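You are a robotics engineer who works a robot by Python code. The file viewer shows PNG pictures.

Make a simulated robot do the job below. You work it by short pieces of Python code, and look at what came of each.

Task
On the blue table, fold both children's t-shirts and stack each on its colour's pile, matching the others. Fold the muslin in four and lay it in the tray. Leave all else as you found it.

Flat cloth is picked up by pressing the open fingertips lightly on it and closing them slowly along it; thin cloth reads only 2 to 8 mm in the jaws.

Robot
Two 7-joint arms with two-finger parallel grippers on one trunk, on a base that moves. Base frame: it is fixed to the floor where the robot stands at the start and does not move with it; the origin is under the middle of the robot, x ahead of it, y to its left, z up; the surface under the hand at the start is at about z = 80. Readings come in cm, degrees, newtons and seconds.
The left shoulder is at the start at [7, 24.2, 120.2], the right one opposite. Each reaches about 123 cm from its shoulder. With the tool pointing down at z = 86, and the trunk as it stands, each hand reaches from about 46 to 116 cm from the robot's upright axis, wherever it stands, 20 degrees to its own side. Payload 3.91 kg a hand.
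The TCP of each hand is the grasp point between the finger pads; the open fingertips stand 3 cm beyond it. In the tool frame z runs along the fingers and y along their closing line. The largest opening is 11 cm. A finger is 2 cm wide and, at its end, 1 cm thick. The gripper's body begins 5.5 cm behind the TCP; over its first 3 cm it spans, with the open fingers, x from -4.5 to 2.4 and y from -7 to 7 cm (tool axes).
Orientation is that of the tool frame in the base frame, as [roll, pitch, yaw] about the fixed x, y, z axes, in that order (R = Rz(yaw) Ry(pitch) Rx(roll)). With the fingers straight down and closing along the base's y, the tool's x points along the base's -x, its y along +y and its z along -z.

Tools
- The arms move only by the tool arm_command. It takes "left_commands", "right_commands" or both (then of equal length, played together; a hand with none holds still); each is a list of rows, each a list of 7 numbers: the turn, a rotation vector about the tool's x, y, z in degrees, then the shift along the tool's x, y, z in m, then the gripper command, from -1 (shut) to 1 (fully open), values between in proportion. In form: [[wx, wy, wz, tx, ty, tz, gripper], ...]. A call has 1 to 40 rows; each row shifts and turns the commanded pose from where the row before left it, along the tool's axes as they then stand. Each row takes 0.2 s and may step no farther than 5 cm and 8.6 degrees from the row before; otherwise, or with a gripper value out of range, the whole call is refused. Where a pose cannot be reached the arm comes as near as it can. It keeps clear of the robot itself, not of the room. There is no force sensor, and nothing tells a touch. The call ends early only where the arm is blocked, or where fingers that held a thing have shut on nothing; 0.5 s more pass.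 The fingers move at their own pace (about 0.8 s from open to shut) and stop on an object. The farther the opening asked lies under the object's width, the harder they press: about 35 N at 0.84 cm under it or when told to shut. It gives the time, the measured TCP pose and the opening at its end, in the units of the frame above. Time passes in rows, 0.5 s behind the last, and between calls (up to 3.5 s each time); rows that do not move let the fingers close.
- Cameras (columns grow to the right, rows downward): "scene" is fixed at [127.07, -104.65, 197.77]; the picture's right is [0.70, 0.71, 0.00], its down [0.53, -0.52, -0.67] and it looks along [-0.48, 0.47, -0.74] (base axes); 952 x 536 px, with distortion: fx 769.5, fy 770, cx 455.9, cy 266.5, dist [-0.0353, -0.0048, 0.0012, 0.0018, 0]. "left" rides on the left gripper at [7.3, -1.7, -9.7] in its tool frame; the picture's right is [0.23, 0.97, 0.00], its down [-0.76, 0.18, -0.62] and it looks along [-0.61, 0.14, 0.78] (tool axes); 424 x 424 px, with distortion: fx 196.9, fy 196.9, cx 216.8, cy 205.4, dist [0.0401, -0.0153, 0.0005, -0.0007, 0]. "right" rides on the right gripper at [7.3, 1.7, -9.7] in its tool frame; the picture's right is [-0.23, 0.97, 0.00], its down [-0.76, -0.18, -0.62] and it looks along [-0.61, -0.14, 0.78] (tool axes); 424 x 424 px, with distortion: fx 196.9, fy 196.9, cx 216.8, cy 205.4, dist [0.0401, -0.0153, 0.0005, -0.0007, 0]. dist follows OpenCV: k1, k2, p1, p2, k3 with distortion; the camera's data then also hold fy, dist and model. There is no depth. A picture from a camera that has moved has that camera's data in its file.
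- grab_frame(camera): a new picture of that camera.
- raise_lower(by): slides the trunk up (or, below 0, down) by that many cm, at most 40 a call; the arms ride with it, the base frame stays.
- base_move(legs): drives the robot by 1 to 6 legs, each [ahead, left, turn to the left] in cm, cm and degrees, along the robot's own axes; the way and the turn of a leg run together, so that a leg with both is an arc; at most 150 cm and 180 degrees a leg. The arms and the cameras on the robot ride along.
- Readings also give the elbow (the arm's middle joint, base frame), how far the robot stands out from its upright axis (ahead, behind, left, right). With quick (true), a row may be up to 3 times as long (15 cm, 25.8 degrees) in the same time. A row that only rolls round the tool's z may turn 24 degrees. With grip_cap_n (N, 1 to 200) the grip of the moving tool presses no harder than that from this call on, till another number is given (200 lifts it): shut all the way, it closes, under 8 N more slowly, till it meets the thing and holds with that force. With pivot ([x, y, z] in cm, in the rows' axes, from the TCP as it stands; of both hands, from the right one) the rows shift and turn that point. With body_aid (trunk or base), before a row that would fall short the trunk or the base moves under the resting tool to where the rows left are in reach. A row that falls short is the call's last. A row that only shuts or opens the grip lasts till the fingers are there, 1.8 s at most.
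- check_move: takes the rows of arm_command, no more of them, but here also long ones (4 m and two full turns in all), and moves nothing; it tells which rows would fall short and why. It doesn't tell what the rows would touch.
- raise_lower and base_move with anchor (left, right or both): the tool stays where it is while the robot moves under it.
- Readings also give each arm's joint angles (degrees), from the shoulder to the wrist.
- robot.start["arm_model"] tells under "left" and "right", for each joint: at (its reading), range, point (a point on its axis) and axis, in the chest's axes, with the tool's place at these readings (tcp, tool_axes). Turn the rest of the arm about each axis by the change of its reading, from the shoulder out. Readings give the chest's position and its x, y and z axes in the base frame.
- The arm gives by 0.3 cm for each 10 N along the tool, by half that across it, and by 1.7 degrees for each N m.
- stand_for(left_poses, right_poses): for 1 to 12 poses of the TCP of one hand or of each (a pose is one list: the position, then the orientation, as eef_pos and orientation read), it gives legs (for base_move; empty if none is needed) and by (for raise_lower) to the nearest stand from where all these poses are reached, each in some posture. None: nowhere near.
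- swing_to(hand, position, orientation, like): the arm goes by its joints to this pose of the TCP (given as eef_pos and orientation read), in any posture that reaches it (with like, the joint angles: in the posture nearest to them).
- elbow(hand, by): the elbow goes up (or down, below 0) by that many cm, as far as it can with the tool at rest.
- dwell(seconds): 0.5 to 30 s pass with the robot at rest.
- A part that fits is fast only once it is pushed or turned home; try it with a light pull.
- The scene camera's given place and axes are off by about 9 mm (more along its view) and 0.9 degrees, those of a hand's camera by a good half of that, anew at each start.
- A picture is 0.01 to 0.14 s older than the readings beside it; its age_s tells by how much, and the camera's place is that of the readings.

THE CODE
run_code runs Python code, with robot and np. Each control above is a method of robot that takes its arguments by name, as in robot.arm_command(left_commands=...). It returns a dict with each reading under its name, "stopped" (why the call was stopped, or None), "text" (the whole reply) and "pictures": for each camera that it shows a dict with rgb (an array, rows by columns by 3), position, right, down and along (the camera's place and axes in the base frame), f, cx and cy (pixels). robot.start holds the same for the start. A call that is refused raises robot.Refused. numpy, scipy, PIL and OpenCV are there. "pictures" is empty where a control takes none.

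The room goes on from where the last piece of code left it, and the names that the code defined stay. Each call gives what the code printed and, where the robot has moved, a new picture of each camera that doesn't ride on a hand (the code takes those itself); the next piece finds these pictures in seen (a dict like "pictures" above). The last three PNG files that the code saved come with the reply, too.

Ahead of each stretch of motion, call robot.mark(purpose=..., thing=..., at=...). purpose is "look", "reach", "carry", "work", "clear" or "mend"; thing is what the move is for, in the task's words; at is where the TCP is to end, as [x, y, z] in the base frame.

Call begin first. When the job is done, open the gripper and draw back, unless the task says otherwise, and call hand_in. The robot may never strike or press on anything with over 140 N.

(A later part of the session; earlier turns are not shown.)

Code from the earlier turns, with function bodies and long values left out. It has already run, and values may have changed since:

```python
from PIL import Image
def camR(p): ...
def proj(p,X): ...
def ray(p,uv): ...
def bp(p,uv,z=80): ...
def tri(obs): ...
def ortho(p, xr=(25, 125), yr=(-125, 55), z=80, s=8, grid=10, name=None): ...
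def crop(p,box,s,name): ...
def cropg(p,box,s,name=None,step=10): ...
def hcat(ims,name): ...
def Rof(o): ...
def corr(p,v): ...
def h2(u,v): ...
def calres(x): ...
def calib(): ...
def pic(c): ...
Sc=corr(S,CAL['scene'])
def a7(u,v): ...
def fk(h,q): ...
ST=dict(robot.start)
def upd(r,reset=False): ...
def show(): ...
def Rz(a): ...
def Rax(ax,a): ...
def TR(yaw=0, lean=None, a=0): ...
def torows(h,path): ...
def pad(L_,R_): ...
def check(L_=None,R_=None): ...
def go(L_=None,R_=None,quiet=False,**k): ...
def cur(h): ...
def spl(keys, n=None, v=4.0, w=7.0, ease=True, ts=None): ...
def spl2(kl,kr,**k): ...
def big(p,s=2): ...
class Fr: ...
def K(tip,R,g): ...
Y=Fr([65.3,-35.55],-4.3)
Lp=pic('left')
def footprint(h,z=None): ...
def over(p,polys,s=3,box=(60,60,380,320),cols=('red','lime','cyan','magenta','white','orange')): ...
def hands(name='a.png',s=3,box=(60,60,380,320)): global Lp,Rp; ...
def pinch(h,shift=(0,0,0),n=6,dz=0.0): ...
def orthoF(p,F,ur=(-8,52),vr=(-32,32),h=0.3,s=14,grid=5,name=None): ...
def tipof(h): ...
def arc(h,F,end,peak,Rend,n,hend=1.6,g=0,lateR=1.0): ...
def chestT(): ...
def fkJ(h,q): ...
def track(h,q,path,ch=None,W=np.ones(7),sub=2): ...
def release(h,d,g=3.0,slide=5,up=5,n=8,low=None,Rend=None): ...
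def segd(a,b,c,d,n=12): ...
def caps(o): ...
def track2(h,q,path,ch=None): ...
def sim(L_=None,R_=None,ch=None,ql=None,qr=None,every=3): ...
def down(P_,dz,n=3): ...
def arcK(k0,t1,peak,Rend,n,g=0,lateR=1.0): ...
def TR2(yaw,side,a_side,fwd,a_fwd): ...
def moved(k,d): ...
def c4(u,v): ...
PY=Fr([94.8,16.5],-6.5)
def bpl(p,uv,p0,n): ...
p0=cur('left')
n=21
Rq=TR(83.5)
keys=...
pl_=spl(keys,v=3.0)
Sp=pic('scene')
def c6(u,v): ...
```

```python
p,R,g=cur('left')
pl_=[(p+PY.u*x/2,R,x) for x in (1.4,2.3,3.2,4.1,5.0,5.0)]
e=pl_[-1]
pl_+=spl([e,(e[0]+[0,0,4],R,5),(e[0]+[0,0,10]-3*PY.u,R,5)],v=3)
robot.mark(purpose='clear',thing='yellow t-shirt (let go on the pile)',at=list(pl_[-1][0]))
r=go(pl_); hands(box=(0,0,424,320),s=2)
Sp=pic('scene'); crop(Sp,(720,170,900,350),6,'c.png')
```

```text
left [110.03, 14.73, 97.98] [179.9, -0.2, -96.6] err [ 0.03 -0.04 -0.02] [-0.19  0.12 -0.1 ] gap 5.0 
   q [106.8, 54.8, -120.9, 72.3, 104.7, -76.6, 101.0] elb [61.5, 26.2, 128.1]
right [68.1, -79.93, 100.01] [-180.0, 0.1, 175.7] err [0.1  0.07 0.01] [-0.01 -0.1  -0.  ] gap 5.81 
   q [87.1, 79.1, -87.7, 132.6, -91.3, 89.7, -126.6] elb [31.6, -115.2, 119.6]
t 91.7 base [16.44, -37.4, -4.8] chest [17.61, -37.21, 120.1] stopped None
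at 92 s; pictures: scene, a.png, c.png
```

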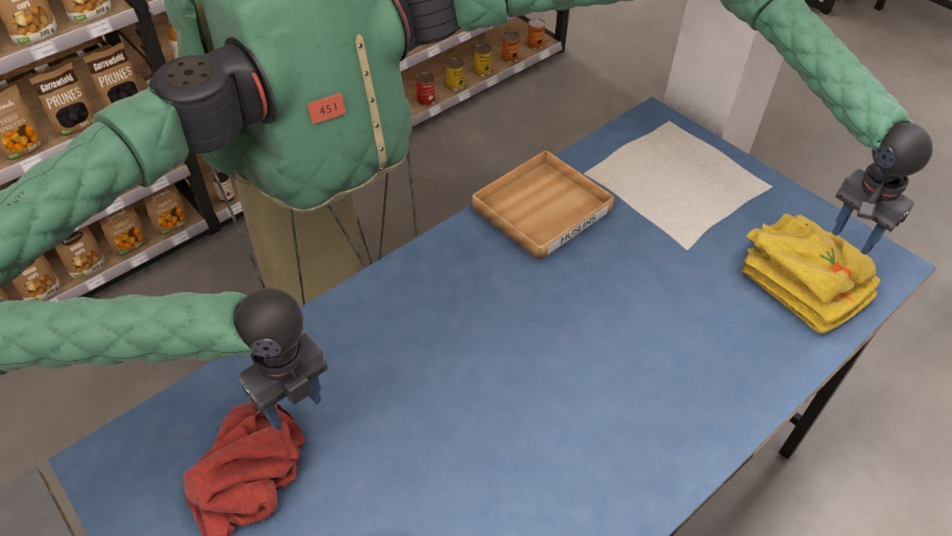

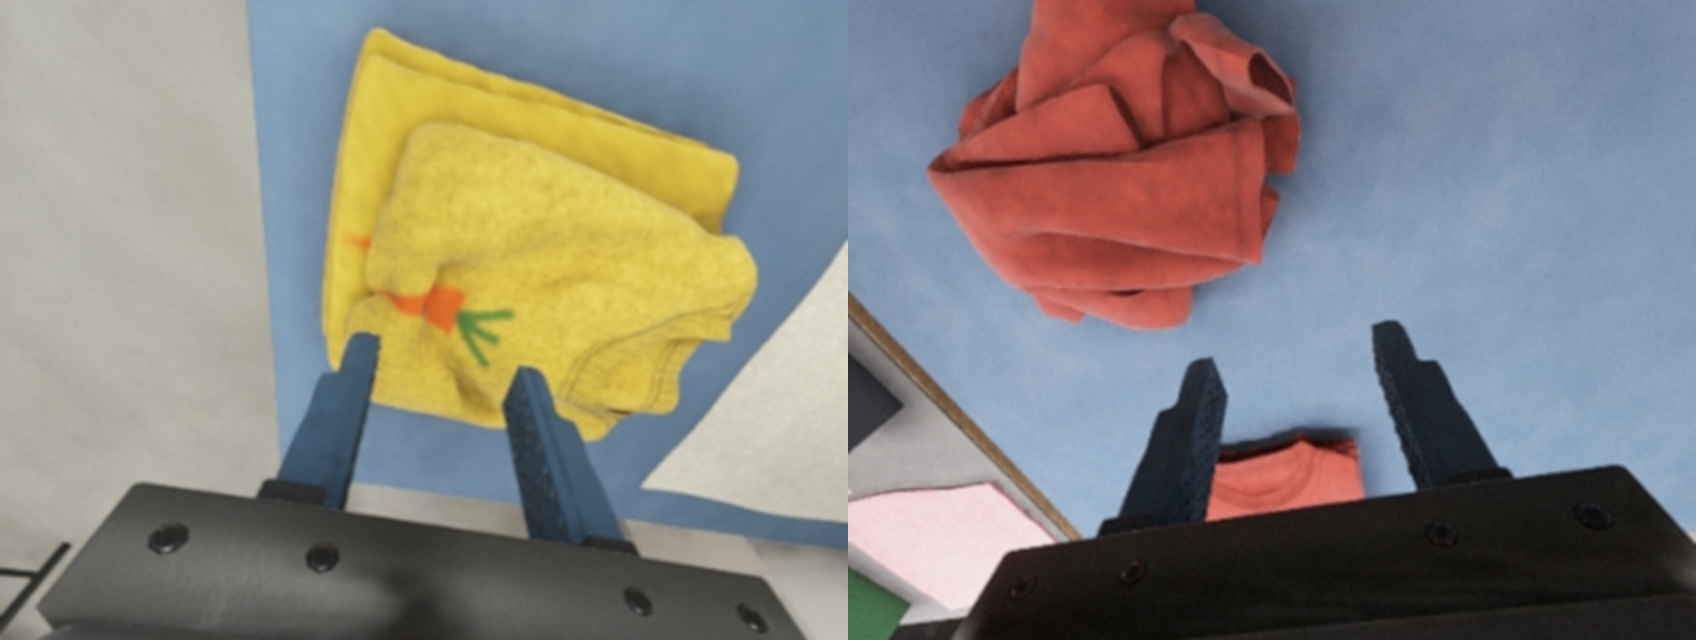

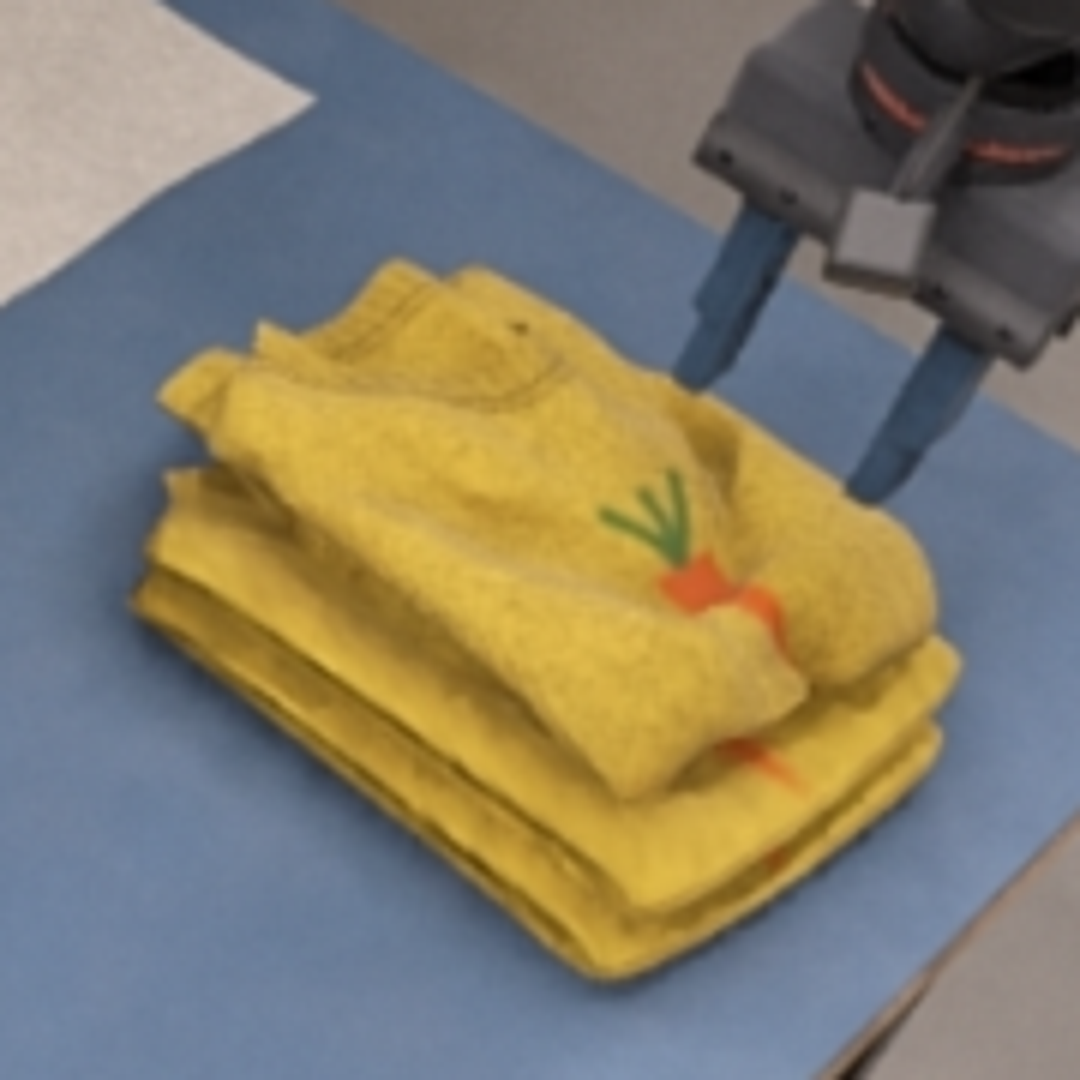

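```python
hcat([cropg(Lp,(150,40,400,240),4,step=20),cropg(Sp,(735,200,890,330),6,step=10)],'a.png')
for nm,a_,b_ in[('collar tip R',h2(731,339),c6(262,320)),('collar tip L',h2(672,412),c6(398,258)),('shoulder L',h2(597,440),c6(472,266)),('dark dot',h2(622,412),c6(521,327)),('green R',h2(513,315),c6(603,513)),('shoulder R',h2(756,272),c6(240,372)),('ear R',h2(420,124),c6(625,797))]:
    X,e=tri([(Lp,a_),(Sp,b_)]); print(nm,PY.inv(X),X[2],e[0])
```

```text
collar tip R [-0.67 -1.22] 87.68415277402815 0.056950491457101245
collar tip L [1.13 2.91] 89.52392238231987 0.07953894427512821
shoulder L [1.45 8.7 ] 85.80117789376051 0.05333702708728017
dark dot [5.93 1.84] 91.51980852739561 0.6020860722895274
green R [11.6  -0.01] 87.98879253174752 0.16440752063235753
shoulder R [ 0.83 -4.63] 88.26671009512684 0.17364922463828988
ear R [18.09 -6.52] 84.71783817487209 0.21073735223755694
at 92 s; pictures: a.png
```

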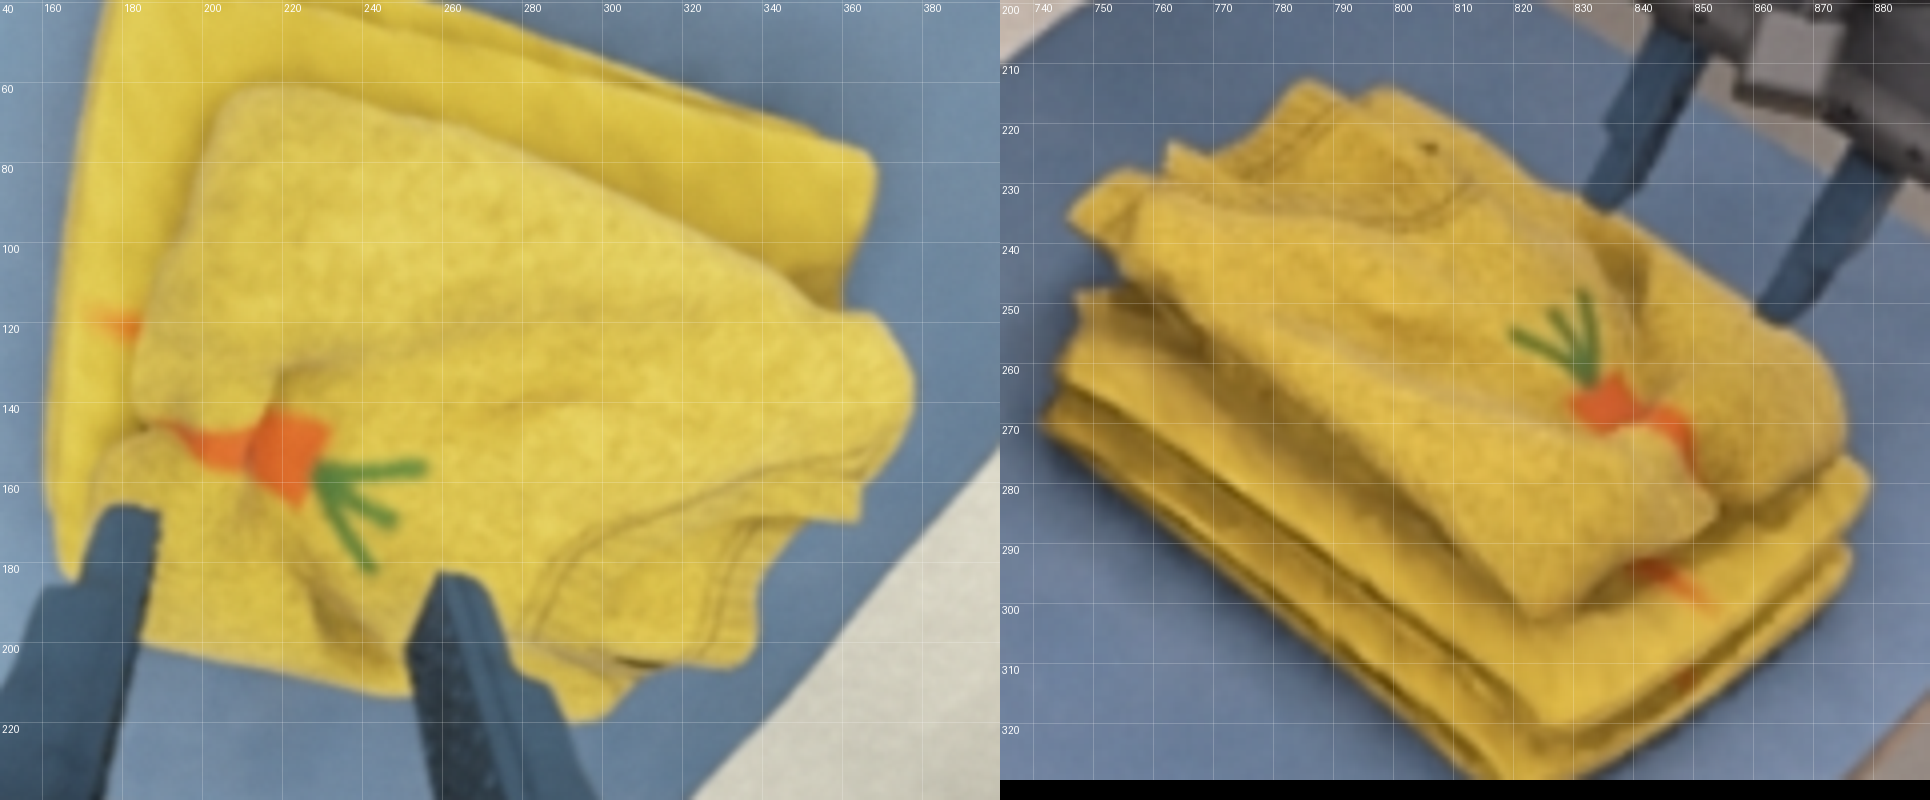

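```python
robot.mark(purpose='mend',thing='yellow t-shirt (curled on the pile; reach for its shoulders)',at=[93,18,90])
r=robot.base_move(legs=[[-1,23,0]]); upd(r,True); show()
def TP(yaw,pitch,side=0):
    # closing line along the heading yaw, camera toward its left; body pitched forward (+) or back (-), leaning left (+) or right (-)
    F_=Rz(yaw); return Rax(F_[:,1],pitch)@Rax(-F_[:,0],side)@TR(yaw-90)
print(np.abs(TP(-4.3,40,9)-TR2(-94.3,Y.v,9,Y.u,40)).max())
RLg=TP(-6.5,-50,10); RRg=TP(-6.5,-50,-14)
kl=[cur('left'),K(PY(4,16,16),TP(40,-20,8),5),K(PY(-6,9,11),RLg,5)]
kr=[cur('right'),K([80,-20,96],TP(30,-25,-10),5),K(PY(-7,-5,13),RRg,5)]
pl_,pr_=spl2(kl,kr); a,b=sim(pl_,pr_); check(pl_,pr_)
```

```text
left [110.39, 26.78, 98.01] [179.9, -0.2, -96.7] err [0. 0. 0.] [0. 0. 0.] gap 5.0 
   q [106.8, 54.8, -120.9, 72.3, 104.7, -76.7, 100.9] elb [61.8, 38.3, 128.1]
right [68.44, -67.91, 100.02] [-180.0, 0.1, 175.7] err [0. 0. 0.] [0. 0. 0.] gap 5.81 
   q [87.1, 79.1, -87.7, 132.6, -91.3, 89.7, -126.6] elb [31.9, -103.1, 119.6]
t 97.3 base [17.37, -24.8, -4.4] chest [17.96, -25.17, 120.1] stopped stopped in leg 1: the robot was blocked (the scanner: something stands in an arm's way); the commanded pose is now the measured one
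1.3877787807814457e-17
min clearance 4.1 (parts 2,4) at row 33
L elbow min z 117.6 at [ 30.22  52.92 117.56] end [ 30.22  52.92 117.56] miss 0.0 
   qmin [ 106.   53. -129.   71.   62.  -77.  -58.] qmax [ 115.   94. -121.  118.  105.  -27.  100.] qend [ 112.   94. -129.  118.   62.  -27.  -58.]
R elbow min z 107.8 at [ 74.3  -42.15 107.81] end [ 74.27 -40.99 108.44] miss 0.0 
   qmin [  77.   -9.  -94.   93. -154.   72. -127.] qmax [ 87.  78. -86. 132. -90.  89.  10.] qend [  77.   -9.  -94.   93. -154.   87.   10.]
left 34 rows; max step 0.02 6.9
right 34 rows; max step 0.029 3.7
every row is in reach
at 97 s; pictures: scene
```

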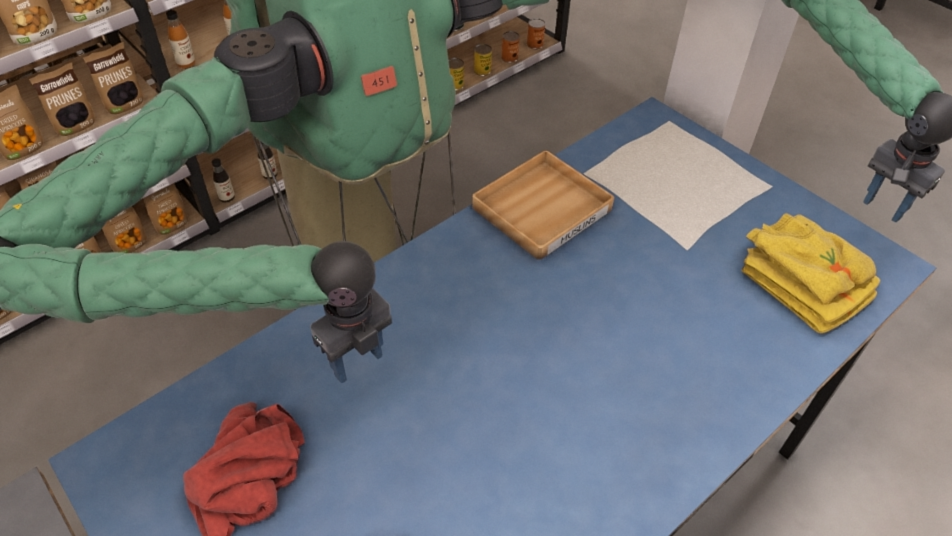

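```python
Lp=pic('left');Rp=pic('right');Sp=pic('scene')
hcat([big(Lp),big(Rp)],'a.png')
cropg(Sp,(620,0,860,200),6,name='c.png',step=20)
for nm,uvs in dict(left=[(687,5),(667,90)],mid=[(767,5),(733,130)],right=[(800,10),(753,148)]).items():
    for uv in uvs:
        d=ray(Sp,uv);o=Sp['position']; print(nm,[ (o+d*(y-o[1])/d[1]).round(1).tolist() for y in (46,50,55,70)])
```

```text
left [[50.6, 46.0, 105.5], [48.6, 50.0, 103.1], [46.0, 55.0, 100.0], [38.4, 70.0, 90.8]]
left [[50.8, 46.0, 82.0], [48.7, 50.0, 78.9], [46.2, 55.0, 75.1], [38.6, 70.0, 63.6]]
mid [[68.7, 46.0, 113.1], [67.1, 50.0, 110.8], [65.2, 55.0, 108.0], [59.4, 70.0, 99.6]]
mid [[70.3, 46.0, 80.5], [68.8, 50.0, 77.4], [66.9, 55.0, 73.5], [61.3, 70.0, 61.8]]
right [[75.7, 46.0, 114.9], [74.3, 50.0, 112.7], [72.6, 55.0, 109.9], [67.5, 70.0, 101.7]]
right [[76.4, 46.0, 78.5], [75.1, 50.0, 75.4], [73.4, 55.0, 71.4], [68.3, 70.0, 59.6]]
at 97 s; pictures: a.png, c.png
```

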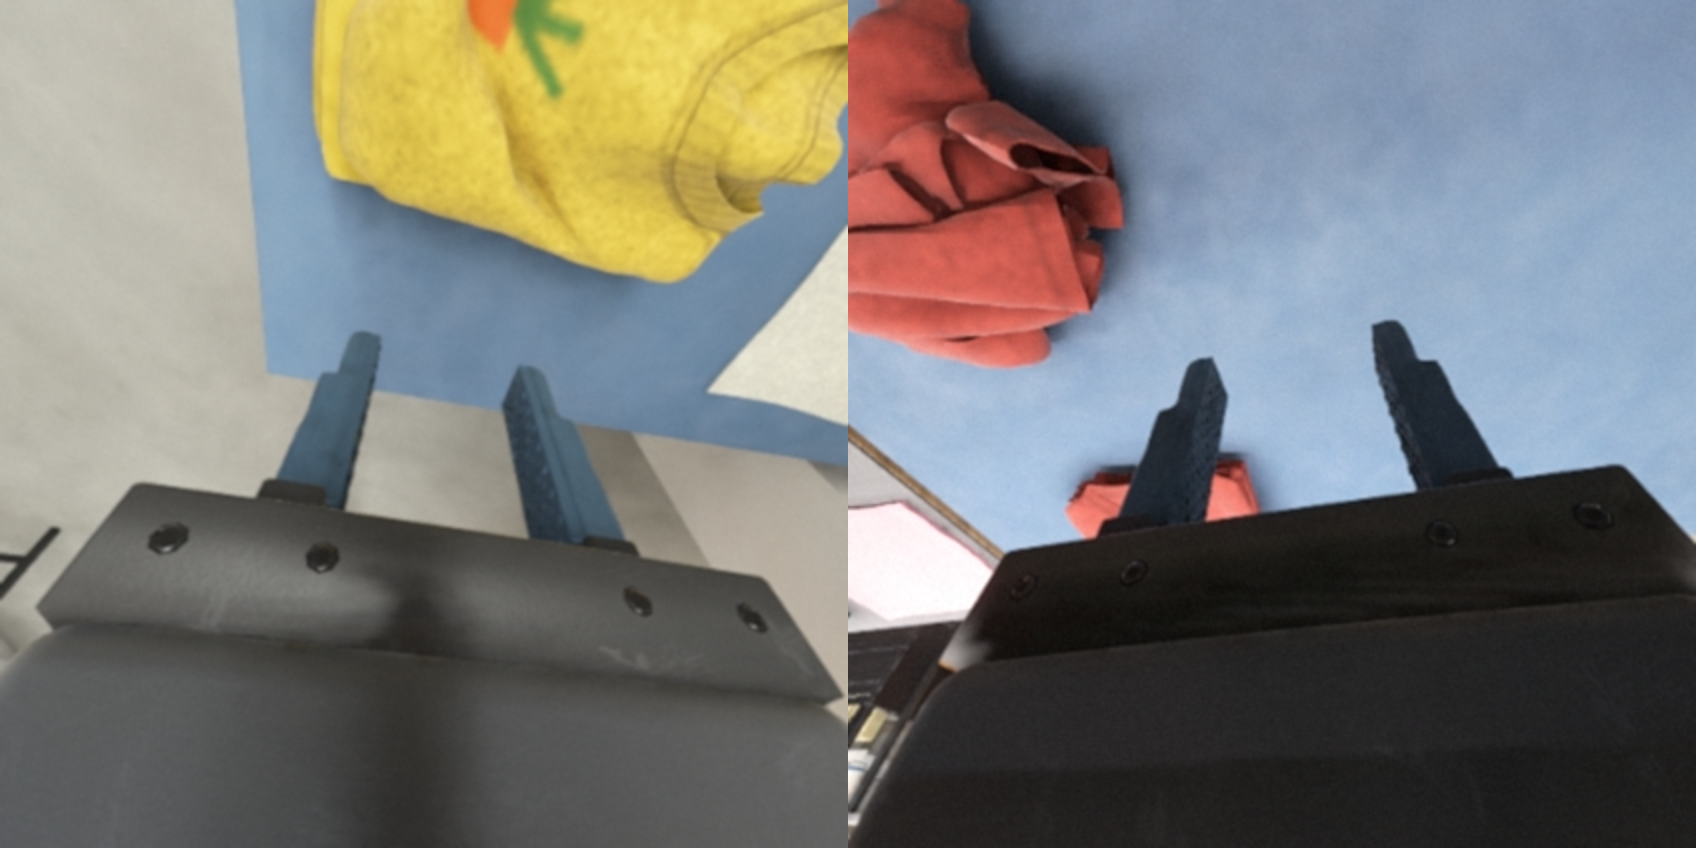

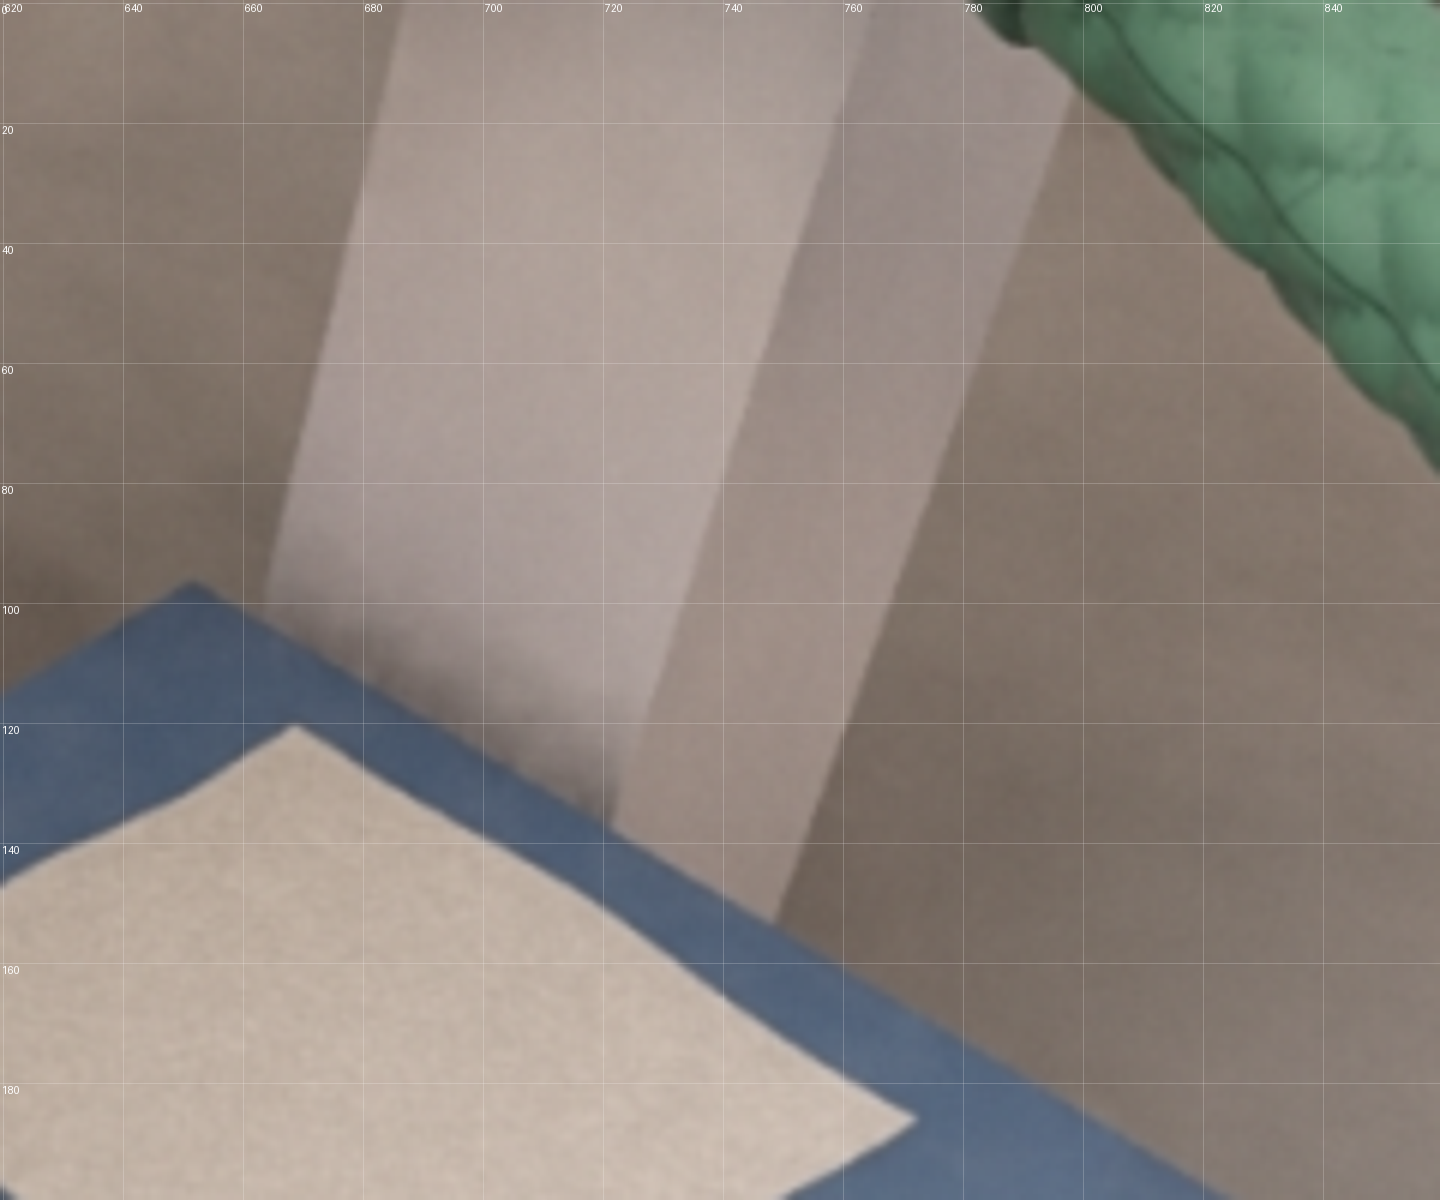

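```python
def isect(p1,uv1,p2,uv2):
    d1=ray(p1,uv1)[:2];d2=ray(p2,uv2)[:2];o1=p1['position'][:2];o2=p2['position'][:2]
    t=np.linalg.solve(np.c_[d1,-d2],o2-o1); return o1+t[0]*d1
print('back',isect(Sp,(748.5,153),Lp,h2(632,433)),isect(Sp,(798,16),Lp,h2(708,568)))
print('mid',isect(Sp,(721,137),Lp,h2(808,460)),isect(Sp,(765,2),Lp,h2(846,494)))
```

```text
back [70.07 62.89] [69.48 64.29]
mid [68.41 44.94] [68.58 44.66]
at 97 s; pictures: none, as the robot has not moved
```

```python
PIL=Fr([59.9,55.0],-4.55)
def pdist(X):
    d=np.abs(PIL.inv(X))-9.3; return np.linalg.norm(np.maximum(d,0))+min(d.max(),0)
def pclear(o):
    return min(pdist(a+s*(b-a))-r for a,b,r in caps(o[:4]) for s in np.linspace(0,1,8))
sim0=sim
def sim(L_=None,R_=None,**k):
    a,b=sim0(L_,R_,**k); pc=[pclear(x) for x in a]; print('pillar clearance %.1f at row %d'%(min(pc),int(np.argmin(pc)))); return a,b
_=sim()
r=robot.elbow(hand='left',by=13); upd(r); show()
RLg=TP(-6.5,0,8); RRg=TP(-6.5,-45,-12)
kl=[cur('left'),K(PY(9,9.5,14),TP(80,0,0),4.5),K(PY(3.5,7.5,10.5),RLg,4)]
kr=[cur('right'),K([78,-25,97],TP(40,-20,-8),5),K(PY(-8,-6,14),RRg,4.5)]
pl_,pr_=spl2(kl,kr,w=8); a,b=sim(pl_,pr_); check(pl_,pr_)
```

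```text
min clearance 35.5 (parts 0,0) at row 0
L elbow min z 127.6 at [ 62.77  37.82 127.65] end [ 62.77  37.82 127.65] miss 0.0 
   qmin [ 106.   53. -121.   71.  105.  -77.  100.] qmax [ 106.   53. -121.   71.  105.  -77.  100.] qend [ 106.   53. -121.   71.  105.  -77.  100.]
R elbow min z 119.7 at [  32.35 -102.62  119.73] end [  32.35 -102.62  119.73] miss 0.0 
   qmin [  87.   79.  -88.  131.  -91.   89. -128.] qmax [  87.   79.  -88.  131.  -91.   89. -128.] qend [  87.   79.  -88.  131.  -91.   89. -128.]
pillar clearance 1.1 at row 0
left [110.36, 26.73, 98.04] [-180.0, -0.2, -96.6] err [-0.03 -0.05  0.03] [-0.01 -0.1   0.1 ] gap 5.0 
   q [119.6, 47.1, -147.1, 72.4, 122.0, -65.5, 96.0] elb [63.5, 34.0, 136.4]
right [68.44, -67.96, 99.97] [-180.0, 0.1, 175.7] err [ 0.   -0.05 -0.05] [0. 0. 0.] gap 5.81 
   q [87.1, 79.1, -87.7, 132.6, -91.3, 89.7, -126.6] elb [32.0, -103.1, 119.6]
t 98.6 base [17.37, -24.8, -4.4] chest [17.97, -25.26, 120.09] stopped None
min clearance 12.4 (parts 1,4) at row 27
L elbow min z 126.6 at [ 54.84  44.15 126.57] end [ 54.84  44.15 126.57] miss 0.0 
   qmin [ 109.   49. -140.   71.  105.  -72.  -73.] qmax [ 115.   64. -125.   89.  117.  -69.   96.] qend [ 109.   64. -125.   89.  107.  -70.  -73.]
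R elbow min z 110.1 at [ 74.68 -41.26 110.12] end [ 74.68 -41.26 110.12] miss 0.0 
   qmin [  79.   -9.  -93.   94. -147.   73. -127.] qmax [ 87.  78. -86. 132. -90.  89.  11.] qend [  79.   -9.  -93.   94. -147.   89.   11.]
pillar clearance -4.6 at row 27
left 28 rows; max step 0.007 7.8
right 28 rows; max step 0.035 4.7
every row is in reach
at 99 s; pictures: scene
```

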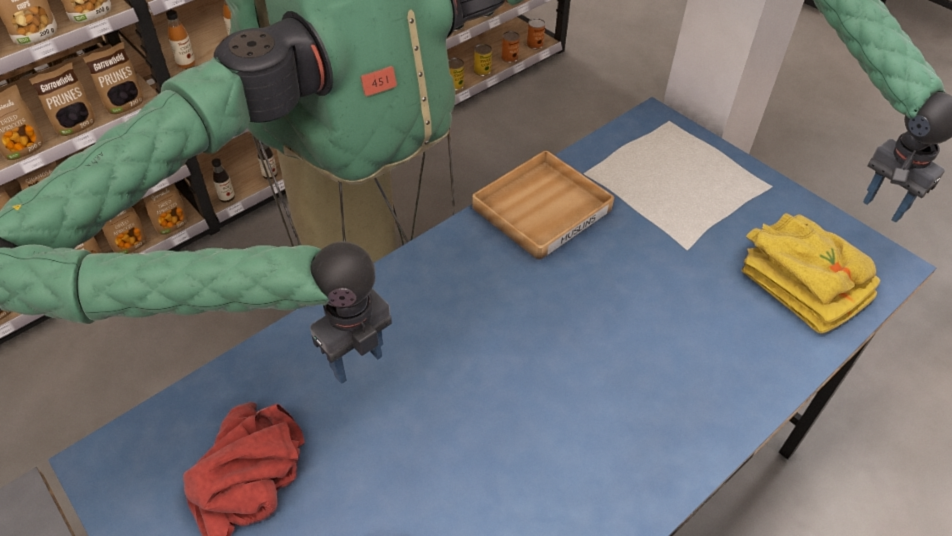

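```python
def chest_at(x,y,hd,z=None):
    c,A=chestT(); b0=ST['robot x, y, heading']; Rr_=Rz(hd-b0[2])
    c2=np.array([x,y,0])+Rr_@(c-np.array([b0[0],b0[1],0]))
    if z is not None:c2[2]=z
    return c2,Rr_@A
def ride(k,x,y,hd):
    b0=ST['robot x, y, heading']; Rr_=Rz(hd-b0[2]); return (np.array([x,y,0])+Rr_@(k[0]-np.array([b0[0],b0[1],0])),Rr_@k[1],k[2])
def leg_to(x,y,hd):
    b0=ST['robot x, y, heading']; d=Rz(-(b0[2]+hd)/2)@np.array([x-b0[0],y-b0[1],0]); return [float(d[0]),float(d[1]),float(hd-b0[2])]
B=(15,-34,10); ch=chest_at(*B)
ql=track2('left',ST['left_joint angles'],[cur('left')]*3,ch)[-1][0]; print(ql)
kl=[cur('left'),K(PY(9,9.5,14),TP(80,0,0),4.5),K(PY(3.5,7.5,10.5),RLg,4)]
kr=[ride(cur('right'),*B),K([78,-25,97],TP(40,-20,-8),5),K(PY(-8,-6,14),RRg,4.5)]
pl_,pr_=spl2(kl,kr,w=8); a,b=sim(pl_,pr_,ch=ch,ql=ql)
print('--- final placing')
al=spl([pl_[-1],K(PY(17,6.5,6),TP(-6.5,-10,9),0)],n=8); ar=spl([pr_[-1],K(PY(17,-6.5,6),TP(-6.5,-10,-15),0)],n=8)
_=sim(al,ar,ch=ch,ql=a[-1][0],qr=b[-1][0]); print(leg_to(*B))
```

```text
[ 102.76   25.31 -136.62   41.44  129.81  -74.13   78.67]
min clearance 9.1 (parts 1,4) at row 27
L elbow min z 126.0 at [ 51.69  32.44 125.97] end [ 51.69  32.44 125.97] miss 0.0 
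   qmin [ 101.   25. -137.   42.  114.  -74.  -88.] qmax [ 105.   43. -119.   69.  130.  -71.   78.] qend [ 101.   43. -119.   69.  114.  -72.  -88.]
R elbow min z 111.6 at [ 76.83 -40.98 111.63] end [ 76.83 -40.98 111.63] miss 0.0 
   qmin [  81.   -3.  -92.   88. -145.   74. -127.] qmax [ 87.  78. -86. 132. -90.  89.  14.] qend [  81.   -3.  -92.   88. -145.   89.   14.]
pillar clearance 7.3 at row 27
--- final placing
min clearance 2.8 (parts 2,4) at row 7
L elbow min z 119.6 at [ 60.55  23.59 119.59] end [ 60.55  23.59 119.59] miss 0.0 
   qmin [  91.   31. -119.   46.  114.  -72.  -98.] qmax [ 100.   43. -114.   68.  118.  -66.  -88.] qend [  91.   31. -114.   46.  118.  -66.  -98.]
R elbow min z 108.5 at [ 75.96 -40.21 108.53] end [ 74.22 -35.18 109.41] miss 0.0 
   qmin [  77.  -10.  -91.   35. -144.   71.  -31.] qmax [  81.   -1.  -76.   87. -111.   88.   13.] qend [  77.  -10.  -76.   35. -111.   71.  -31.]
pillar clearance 7.7 at row 0
[-2.8165884276188415, -9.073242509125588, 14.4]
at 99 s; pictures: none, as the robot has not moved
```

```python
r=robot.base_move(legs=[leg_to(*B)],anchor='left'); upd(r,True); show()
kl=[cur('left'),K(PY(9,9.5,14),TP(80,0,0),4.5),K(PY(3.5,7.5,10.5),RLg,4)]
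kr=[cur('right'),K([78,-25,97],TP(40,-20,-8),5),K(PY(-8,-6,14),RRg,4.5)]
pl_,pr_=spl2(kl,kr,w=8); a,b=sim(pl_,pr_); check(pl_,pr_)
```

```text
left [110.43, 26.86, 98.01] [-179.9, -0.1, -96.5] err [0. 0. 0.] [0. 0. 0.] gap 5.0 
   q [104.8, 27.2, -136.5, 45.6, 128.6, -72.8, 80.5] elb [61.0, 21.4, 130.1]
right [75.14, -62.87, 99.99] [180.0, 0.1, -169.9] err [0. 0. 0.] [0. 0. 0.] gap 5.81 
   q [87.2, 79.1, -87.6, 132.8, -91.2, 89.8, -126.4] elb [48.5, -106.0, 119.6]
t 101.3 base [14.71, -34.25, 9.9] chest [15.79, -34.11, 120.05] stopped None
min clearance 9.1 (parts 1,4) at row 27
L elbow min z 125.9 at [ 51.69  32.72 125.87] end [ 51.69  32.72 125.87] miss 0.0 
   qmin [ 101.   26. -136.   42.  114.  -74.  -87.] qmax [ 105.   44. -119.   69.  129.  -71.   79.] qend [ 101.   44. -119.   69.  114.  -73.  -87.]
R elbow min z 111.6 at [ 76.97 -40.97 111.57] end [ 76.97 -40.97 111.57] miss 0.0 
   qmin [  81.   -3.  -92.   88. -145.   74. -127.] qmax [ 87.  78. -86. 132. -90.  90.  14.] qend [  81.   -3.  -92.   88. -145.   90.   14.]
pillar clearance 7.1 at row 27
left 28 rows; max step 0.007 7.9
right 28 rows; max step 0.033 5.5
every row is in reach
at 101 s; pictures: scene
```

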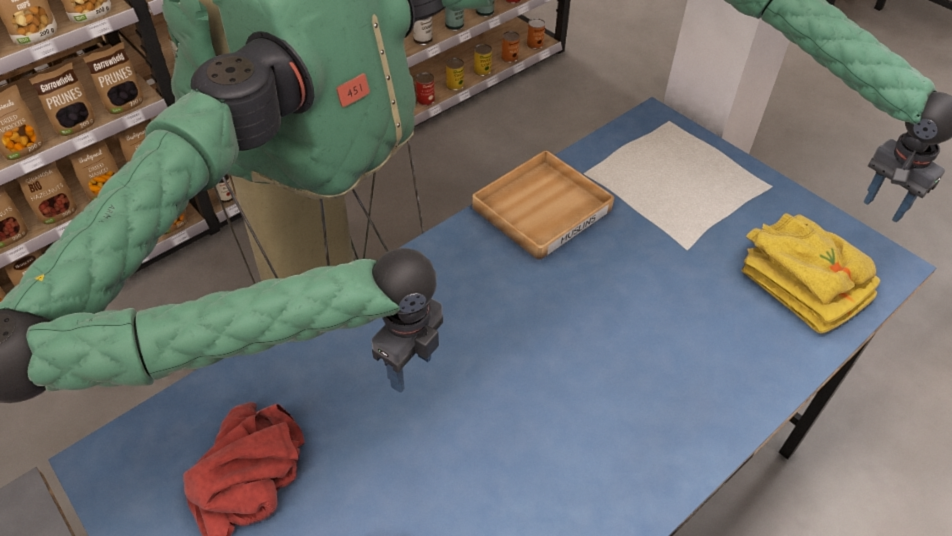

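```python
r=go(pl_,pr_); hands(box=(0,0,424,320),s=2)
Sp=pic('scene'); crop(Sp,(680,150,900,350),5,'c.png')
d=np.abs(Sp['rgb'].astype(int)-Sc['rgb'].astype(int)).max(2); Image.fromarray(np.clip(d*4,0,255).astype(np.uint8)).save('b.png')
```

```text
left [99.1, 24.0, 93.49] [179.9, 8.1, 83.5] err [-0.07  0.03  0.02] [-0.11 -0.09  0.01] gap 4.08 
   q [97.1, 46.5, -109.8, 72.3, 107.0, -76.2, -84.4] elb [49.9, 34.1, 123.7]
right [84.03, 10.95, 96.0] [134.3, -8.4, 92.3] err [-0.01 -0.11 -0.07] [-0.05 -0.07  0.24] gap 4.62 
   q [81.2, -2.4, -91.6, 90.4, -145.8, 91.0, 14.6] elb [77.1, -41.7, 111.6]
t 108.0 base [14.71, -34.24, 9.9] chest [15.86, -33.39, 119.94] stopped None
at 108 s; pictures: scene, a.png, c.png, b.png
```

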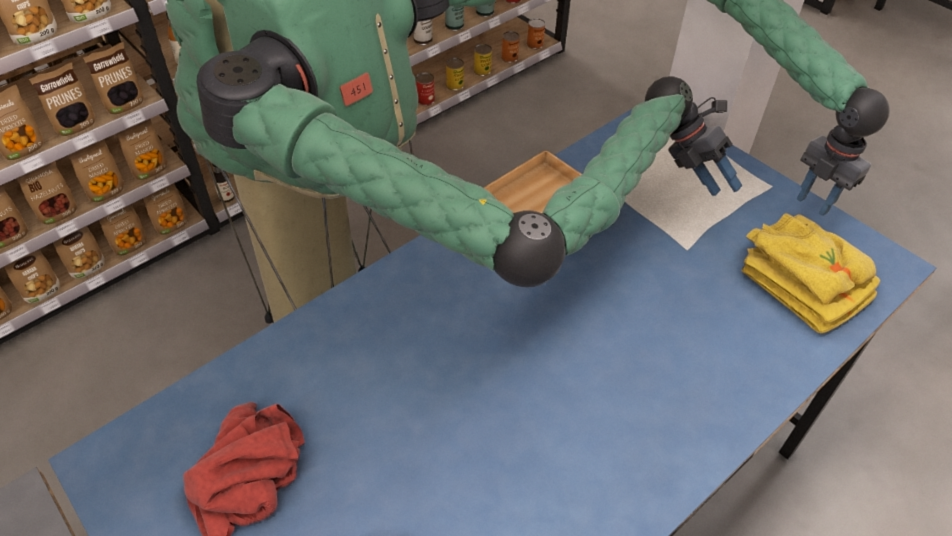

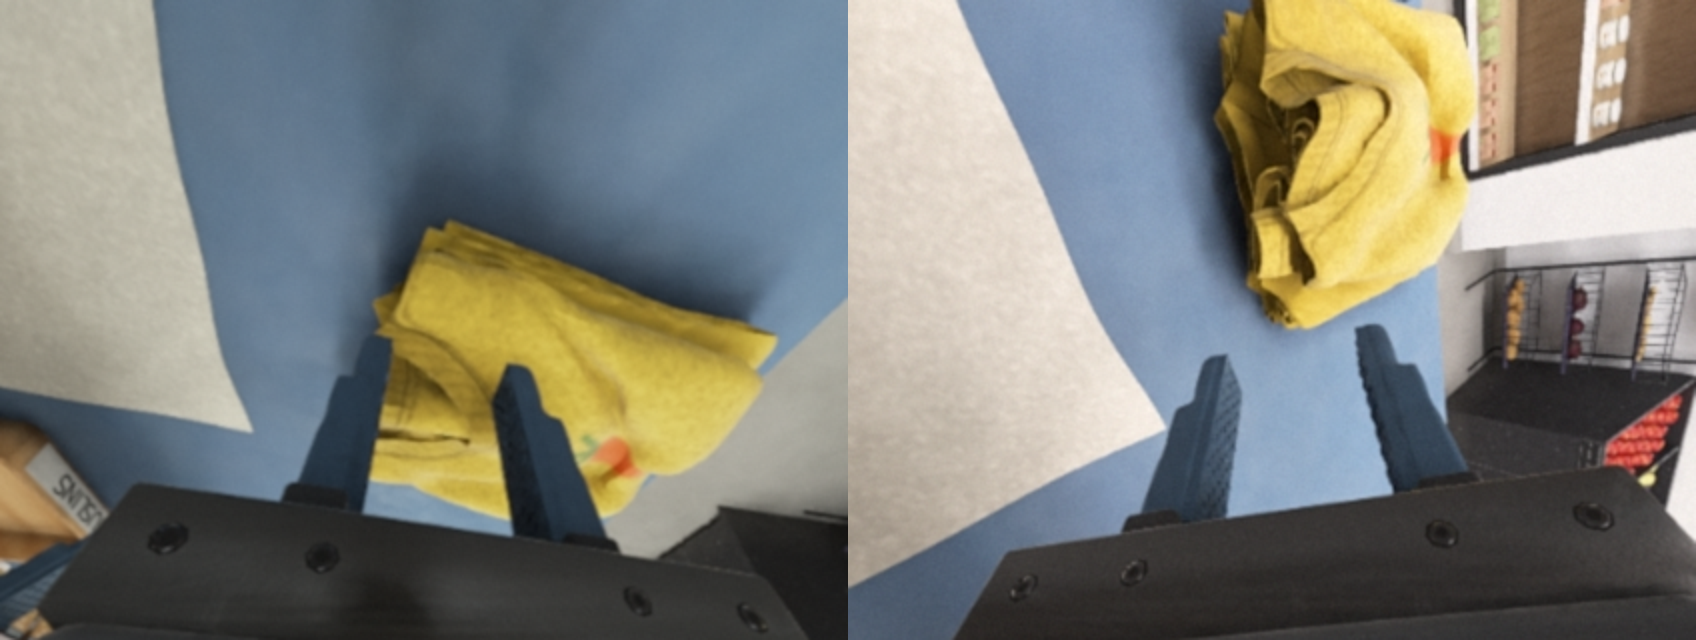

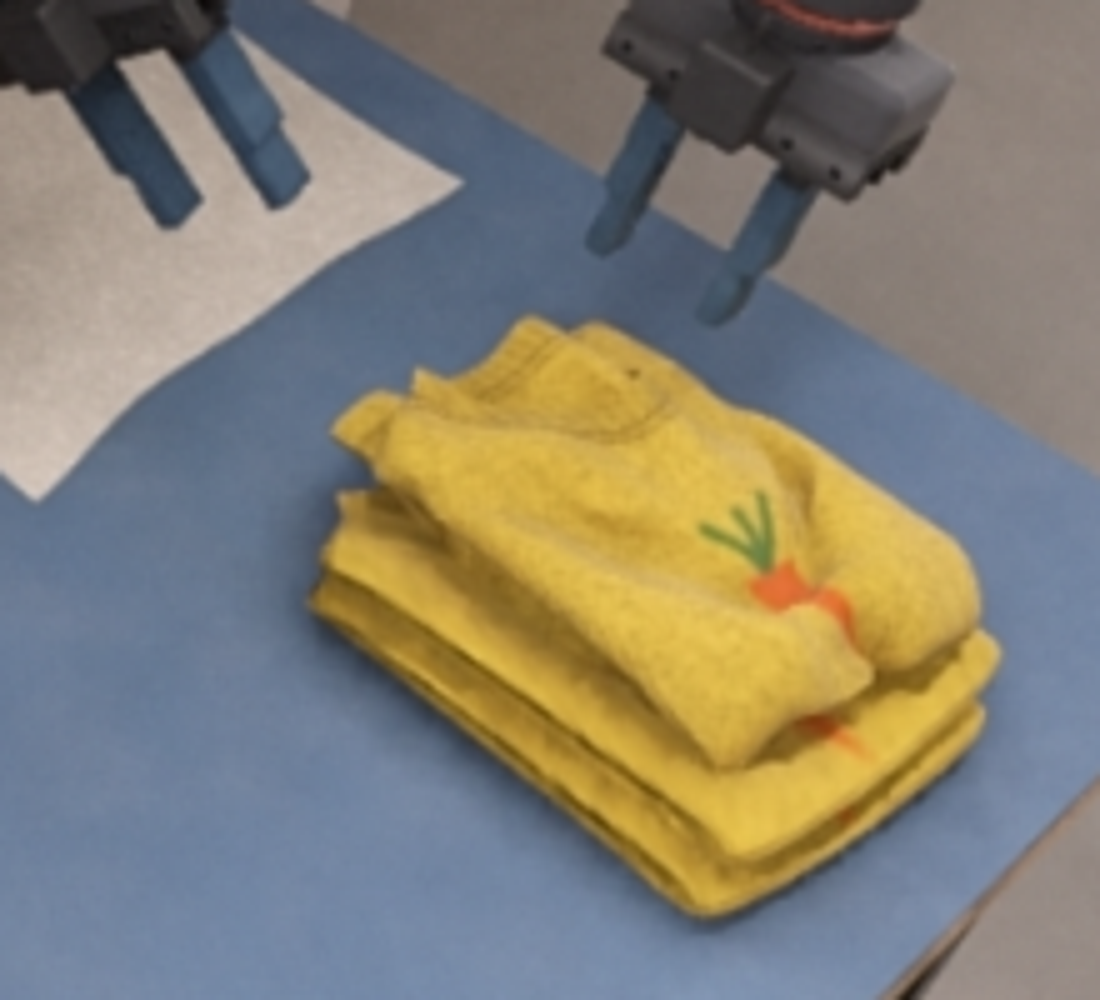

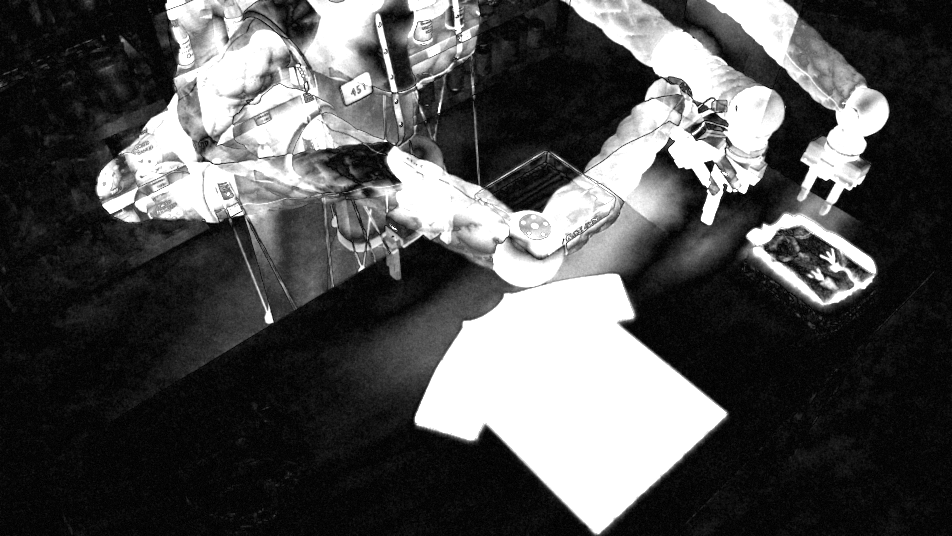

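```python
def gam(p,g=.6):
    q=dict(p); q['rgb']=(255*(p['rgb']/255.)**g).astype(np.uint8); return q
hcat([cropg(gam(Lp),(170,95,320,255),6,step=10),cropg(gam(Rp),(165,0,320,175),6,step=10)],'a.png')
def c5(u,v): return (680+(u+.5)/5-.5,150+(v+.5)/5-.5)
for nm,obs in [('collar tip R',[(Rp,h2(1283-848,213)),(Sp,c5(417,368))]),('shoulder R',[(Rp,h2(1312-848,283)),(Sp,c5(378,468))]),('hem bit',[(Rp,h2(1262-848,277)),(Sp,c5(332,428))]),('collar tip L',[(Rp,h2(1262-848,83)),(Lp,h2(383,336))]),('shoulder L',[(Lp,h2(417,258)),(Rp,h2(1262-848,5))])]:
    X,e=tri(obs); print(nm,PY.inv(X),X[2],e[0])
```

```text
collar tip R [-0.86 -1.03] 87.18388220206077 0.13990605784589039
shoulder R [ 1.23 -5.42] 86.04557679213148 0.09201983993366057
hem bit [-1.74 -4.17] 85.05686442034767 0.01746867904395962
collar tip L [0.83 4.86] 85.64546932438259 0.09239298945166183
shoulder L [2.02 8.47] 84.99374006262832 0.35084293376954057
at 108 s; pictures: a.png
```

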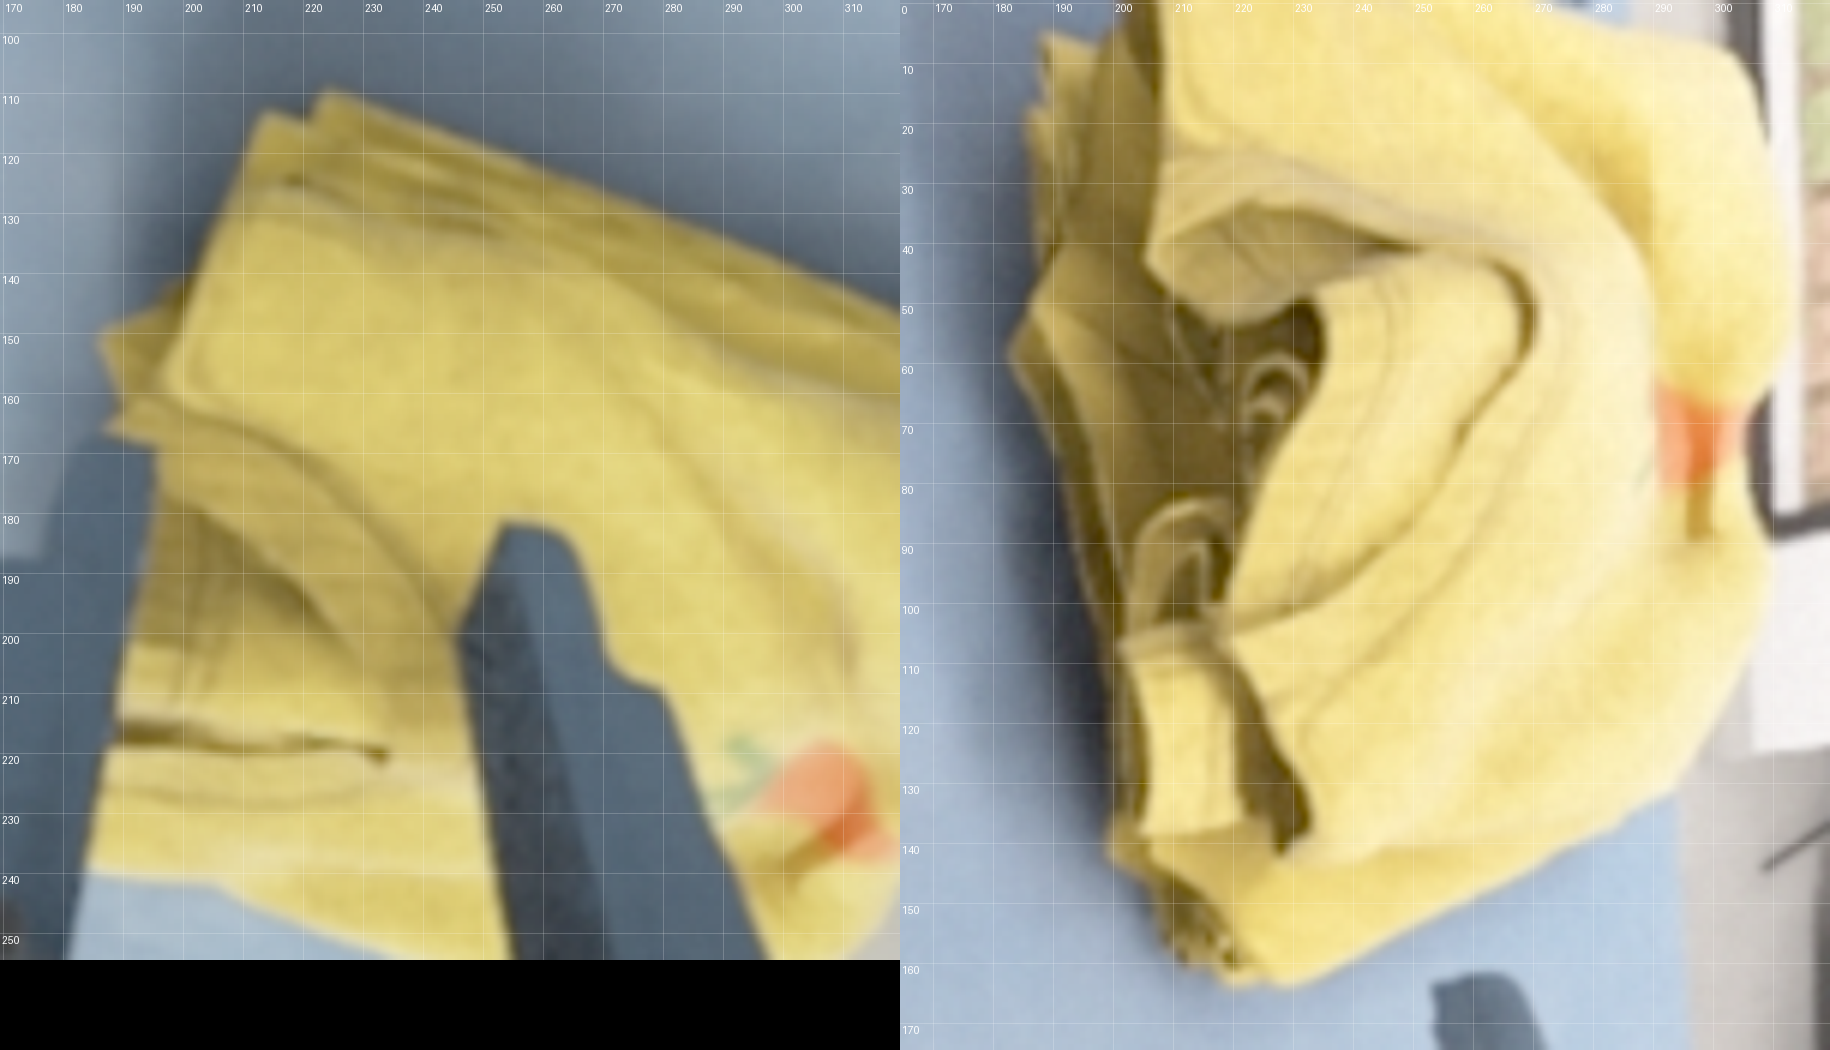

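```python
RRg=TP(-6.5,-56,-18)
tipR=PY(4.0,-3.7,6.8); dz_=RRg[:,2]
kl=[cur('left'),K(PY(4.5,6.8,7),RLg,3.6),K(PY(4.5,6.8,4.4),RLg,3.6)]
kr=[cur('right'),K(tipR-7*dz_,RRg,4.4),K(tipR-3.8*dz_,RRg,4.4)]
pl_,pr_=spl2(kl,kr,v=1.6); a,b=sim(pl_,pr_); check(pl_,pr_)
robot.mark(purpose='mend',thing='yellow t-shirt (grip both shoulders)',at=list(pl_[-1][0]))
r=go(pl_,pr_); hands()
```

```text
min clearance 8.4 (parts 2,5) at row 8
L elbow min z 119.8 at [ 52.77  32.99 119.85] end [ 52.77  32.99 119.85] miss 0.0 
   qmin [  92.   43. -110.   67.  107.  -76.  -86.] qmax [  96.   45. -110.   70.  107.  -73.  -85.] qend [  92.   43. -110.   67.  107.  -73.  -86.]
R elbow min z 110.7 at [ 77.59 -42.76 110.72] end [ 77.74 -41.45 114.03] miss 0.0 
   qmin [  80.   -2. -105.   82. -154.   74.   14.] qmax [  85.   -0.  -92.   89. -146.   89.   20.] qend [  85.   -2. -105.   82. -154.   74.   20.]
pillar clearance 5.7 at row 0
left 9 rows; max step 0.009 0.0
right 9 rows; max step 0.014 2.4
every row is in reach
left [100.04, 23.15, 87.7] [180.0, 8.2, 83.4] err [-0.05 -0.01  0.33] [-0.2   0.02 -0.1 ] gap 3.65 
   q [92.7, 44.4, -109.8, 69.4, 106.5, -72.7, -85.5] elb [51.7, 32.9, 121.0]
right [92.73, 10.82, 90.37] [122.7, -9.9, 98.4] err [-0.06 -0.07 -0.05] [-0.05  0.01 -0.17] gap 4.62 
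   q [87.4, -2.7, -107.8, 83.0, -152.0, 73.6, 23.2] elb [77.6, -41.5, 116.7]
t 110.5 base [14.71, -34.24, 9.9] chest [15.79, -33.46, 120.22] stopped None
at 111 s; pictures: scene, a.png
```

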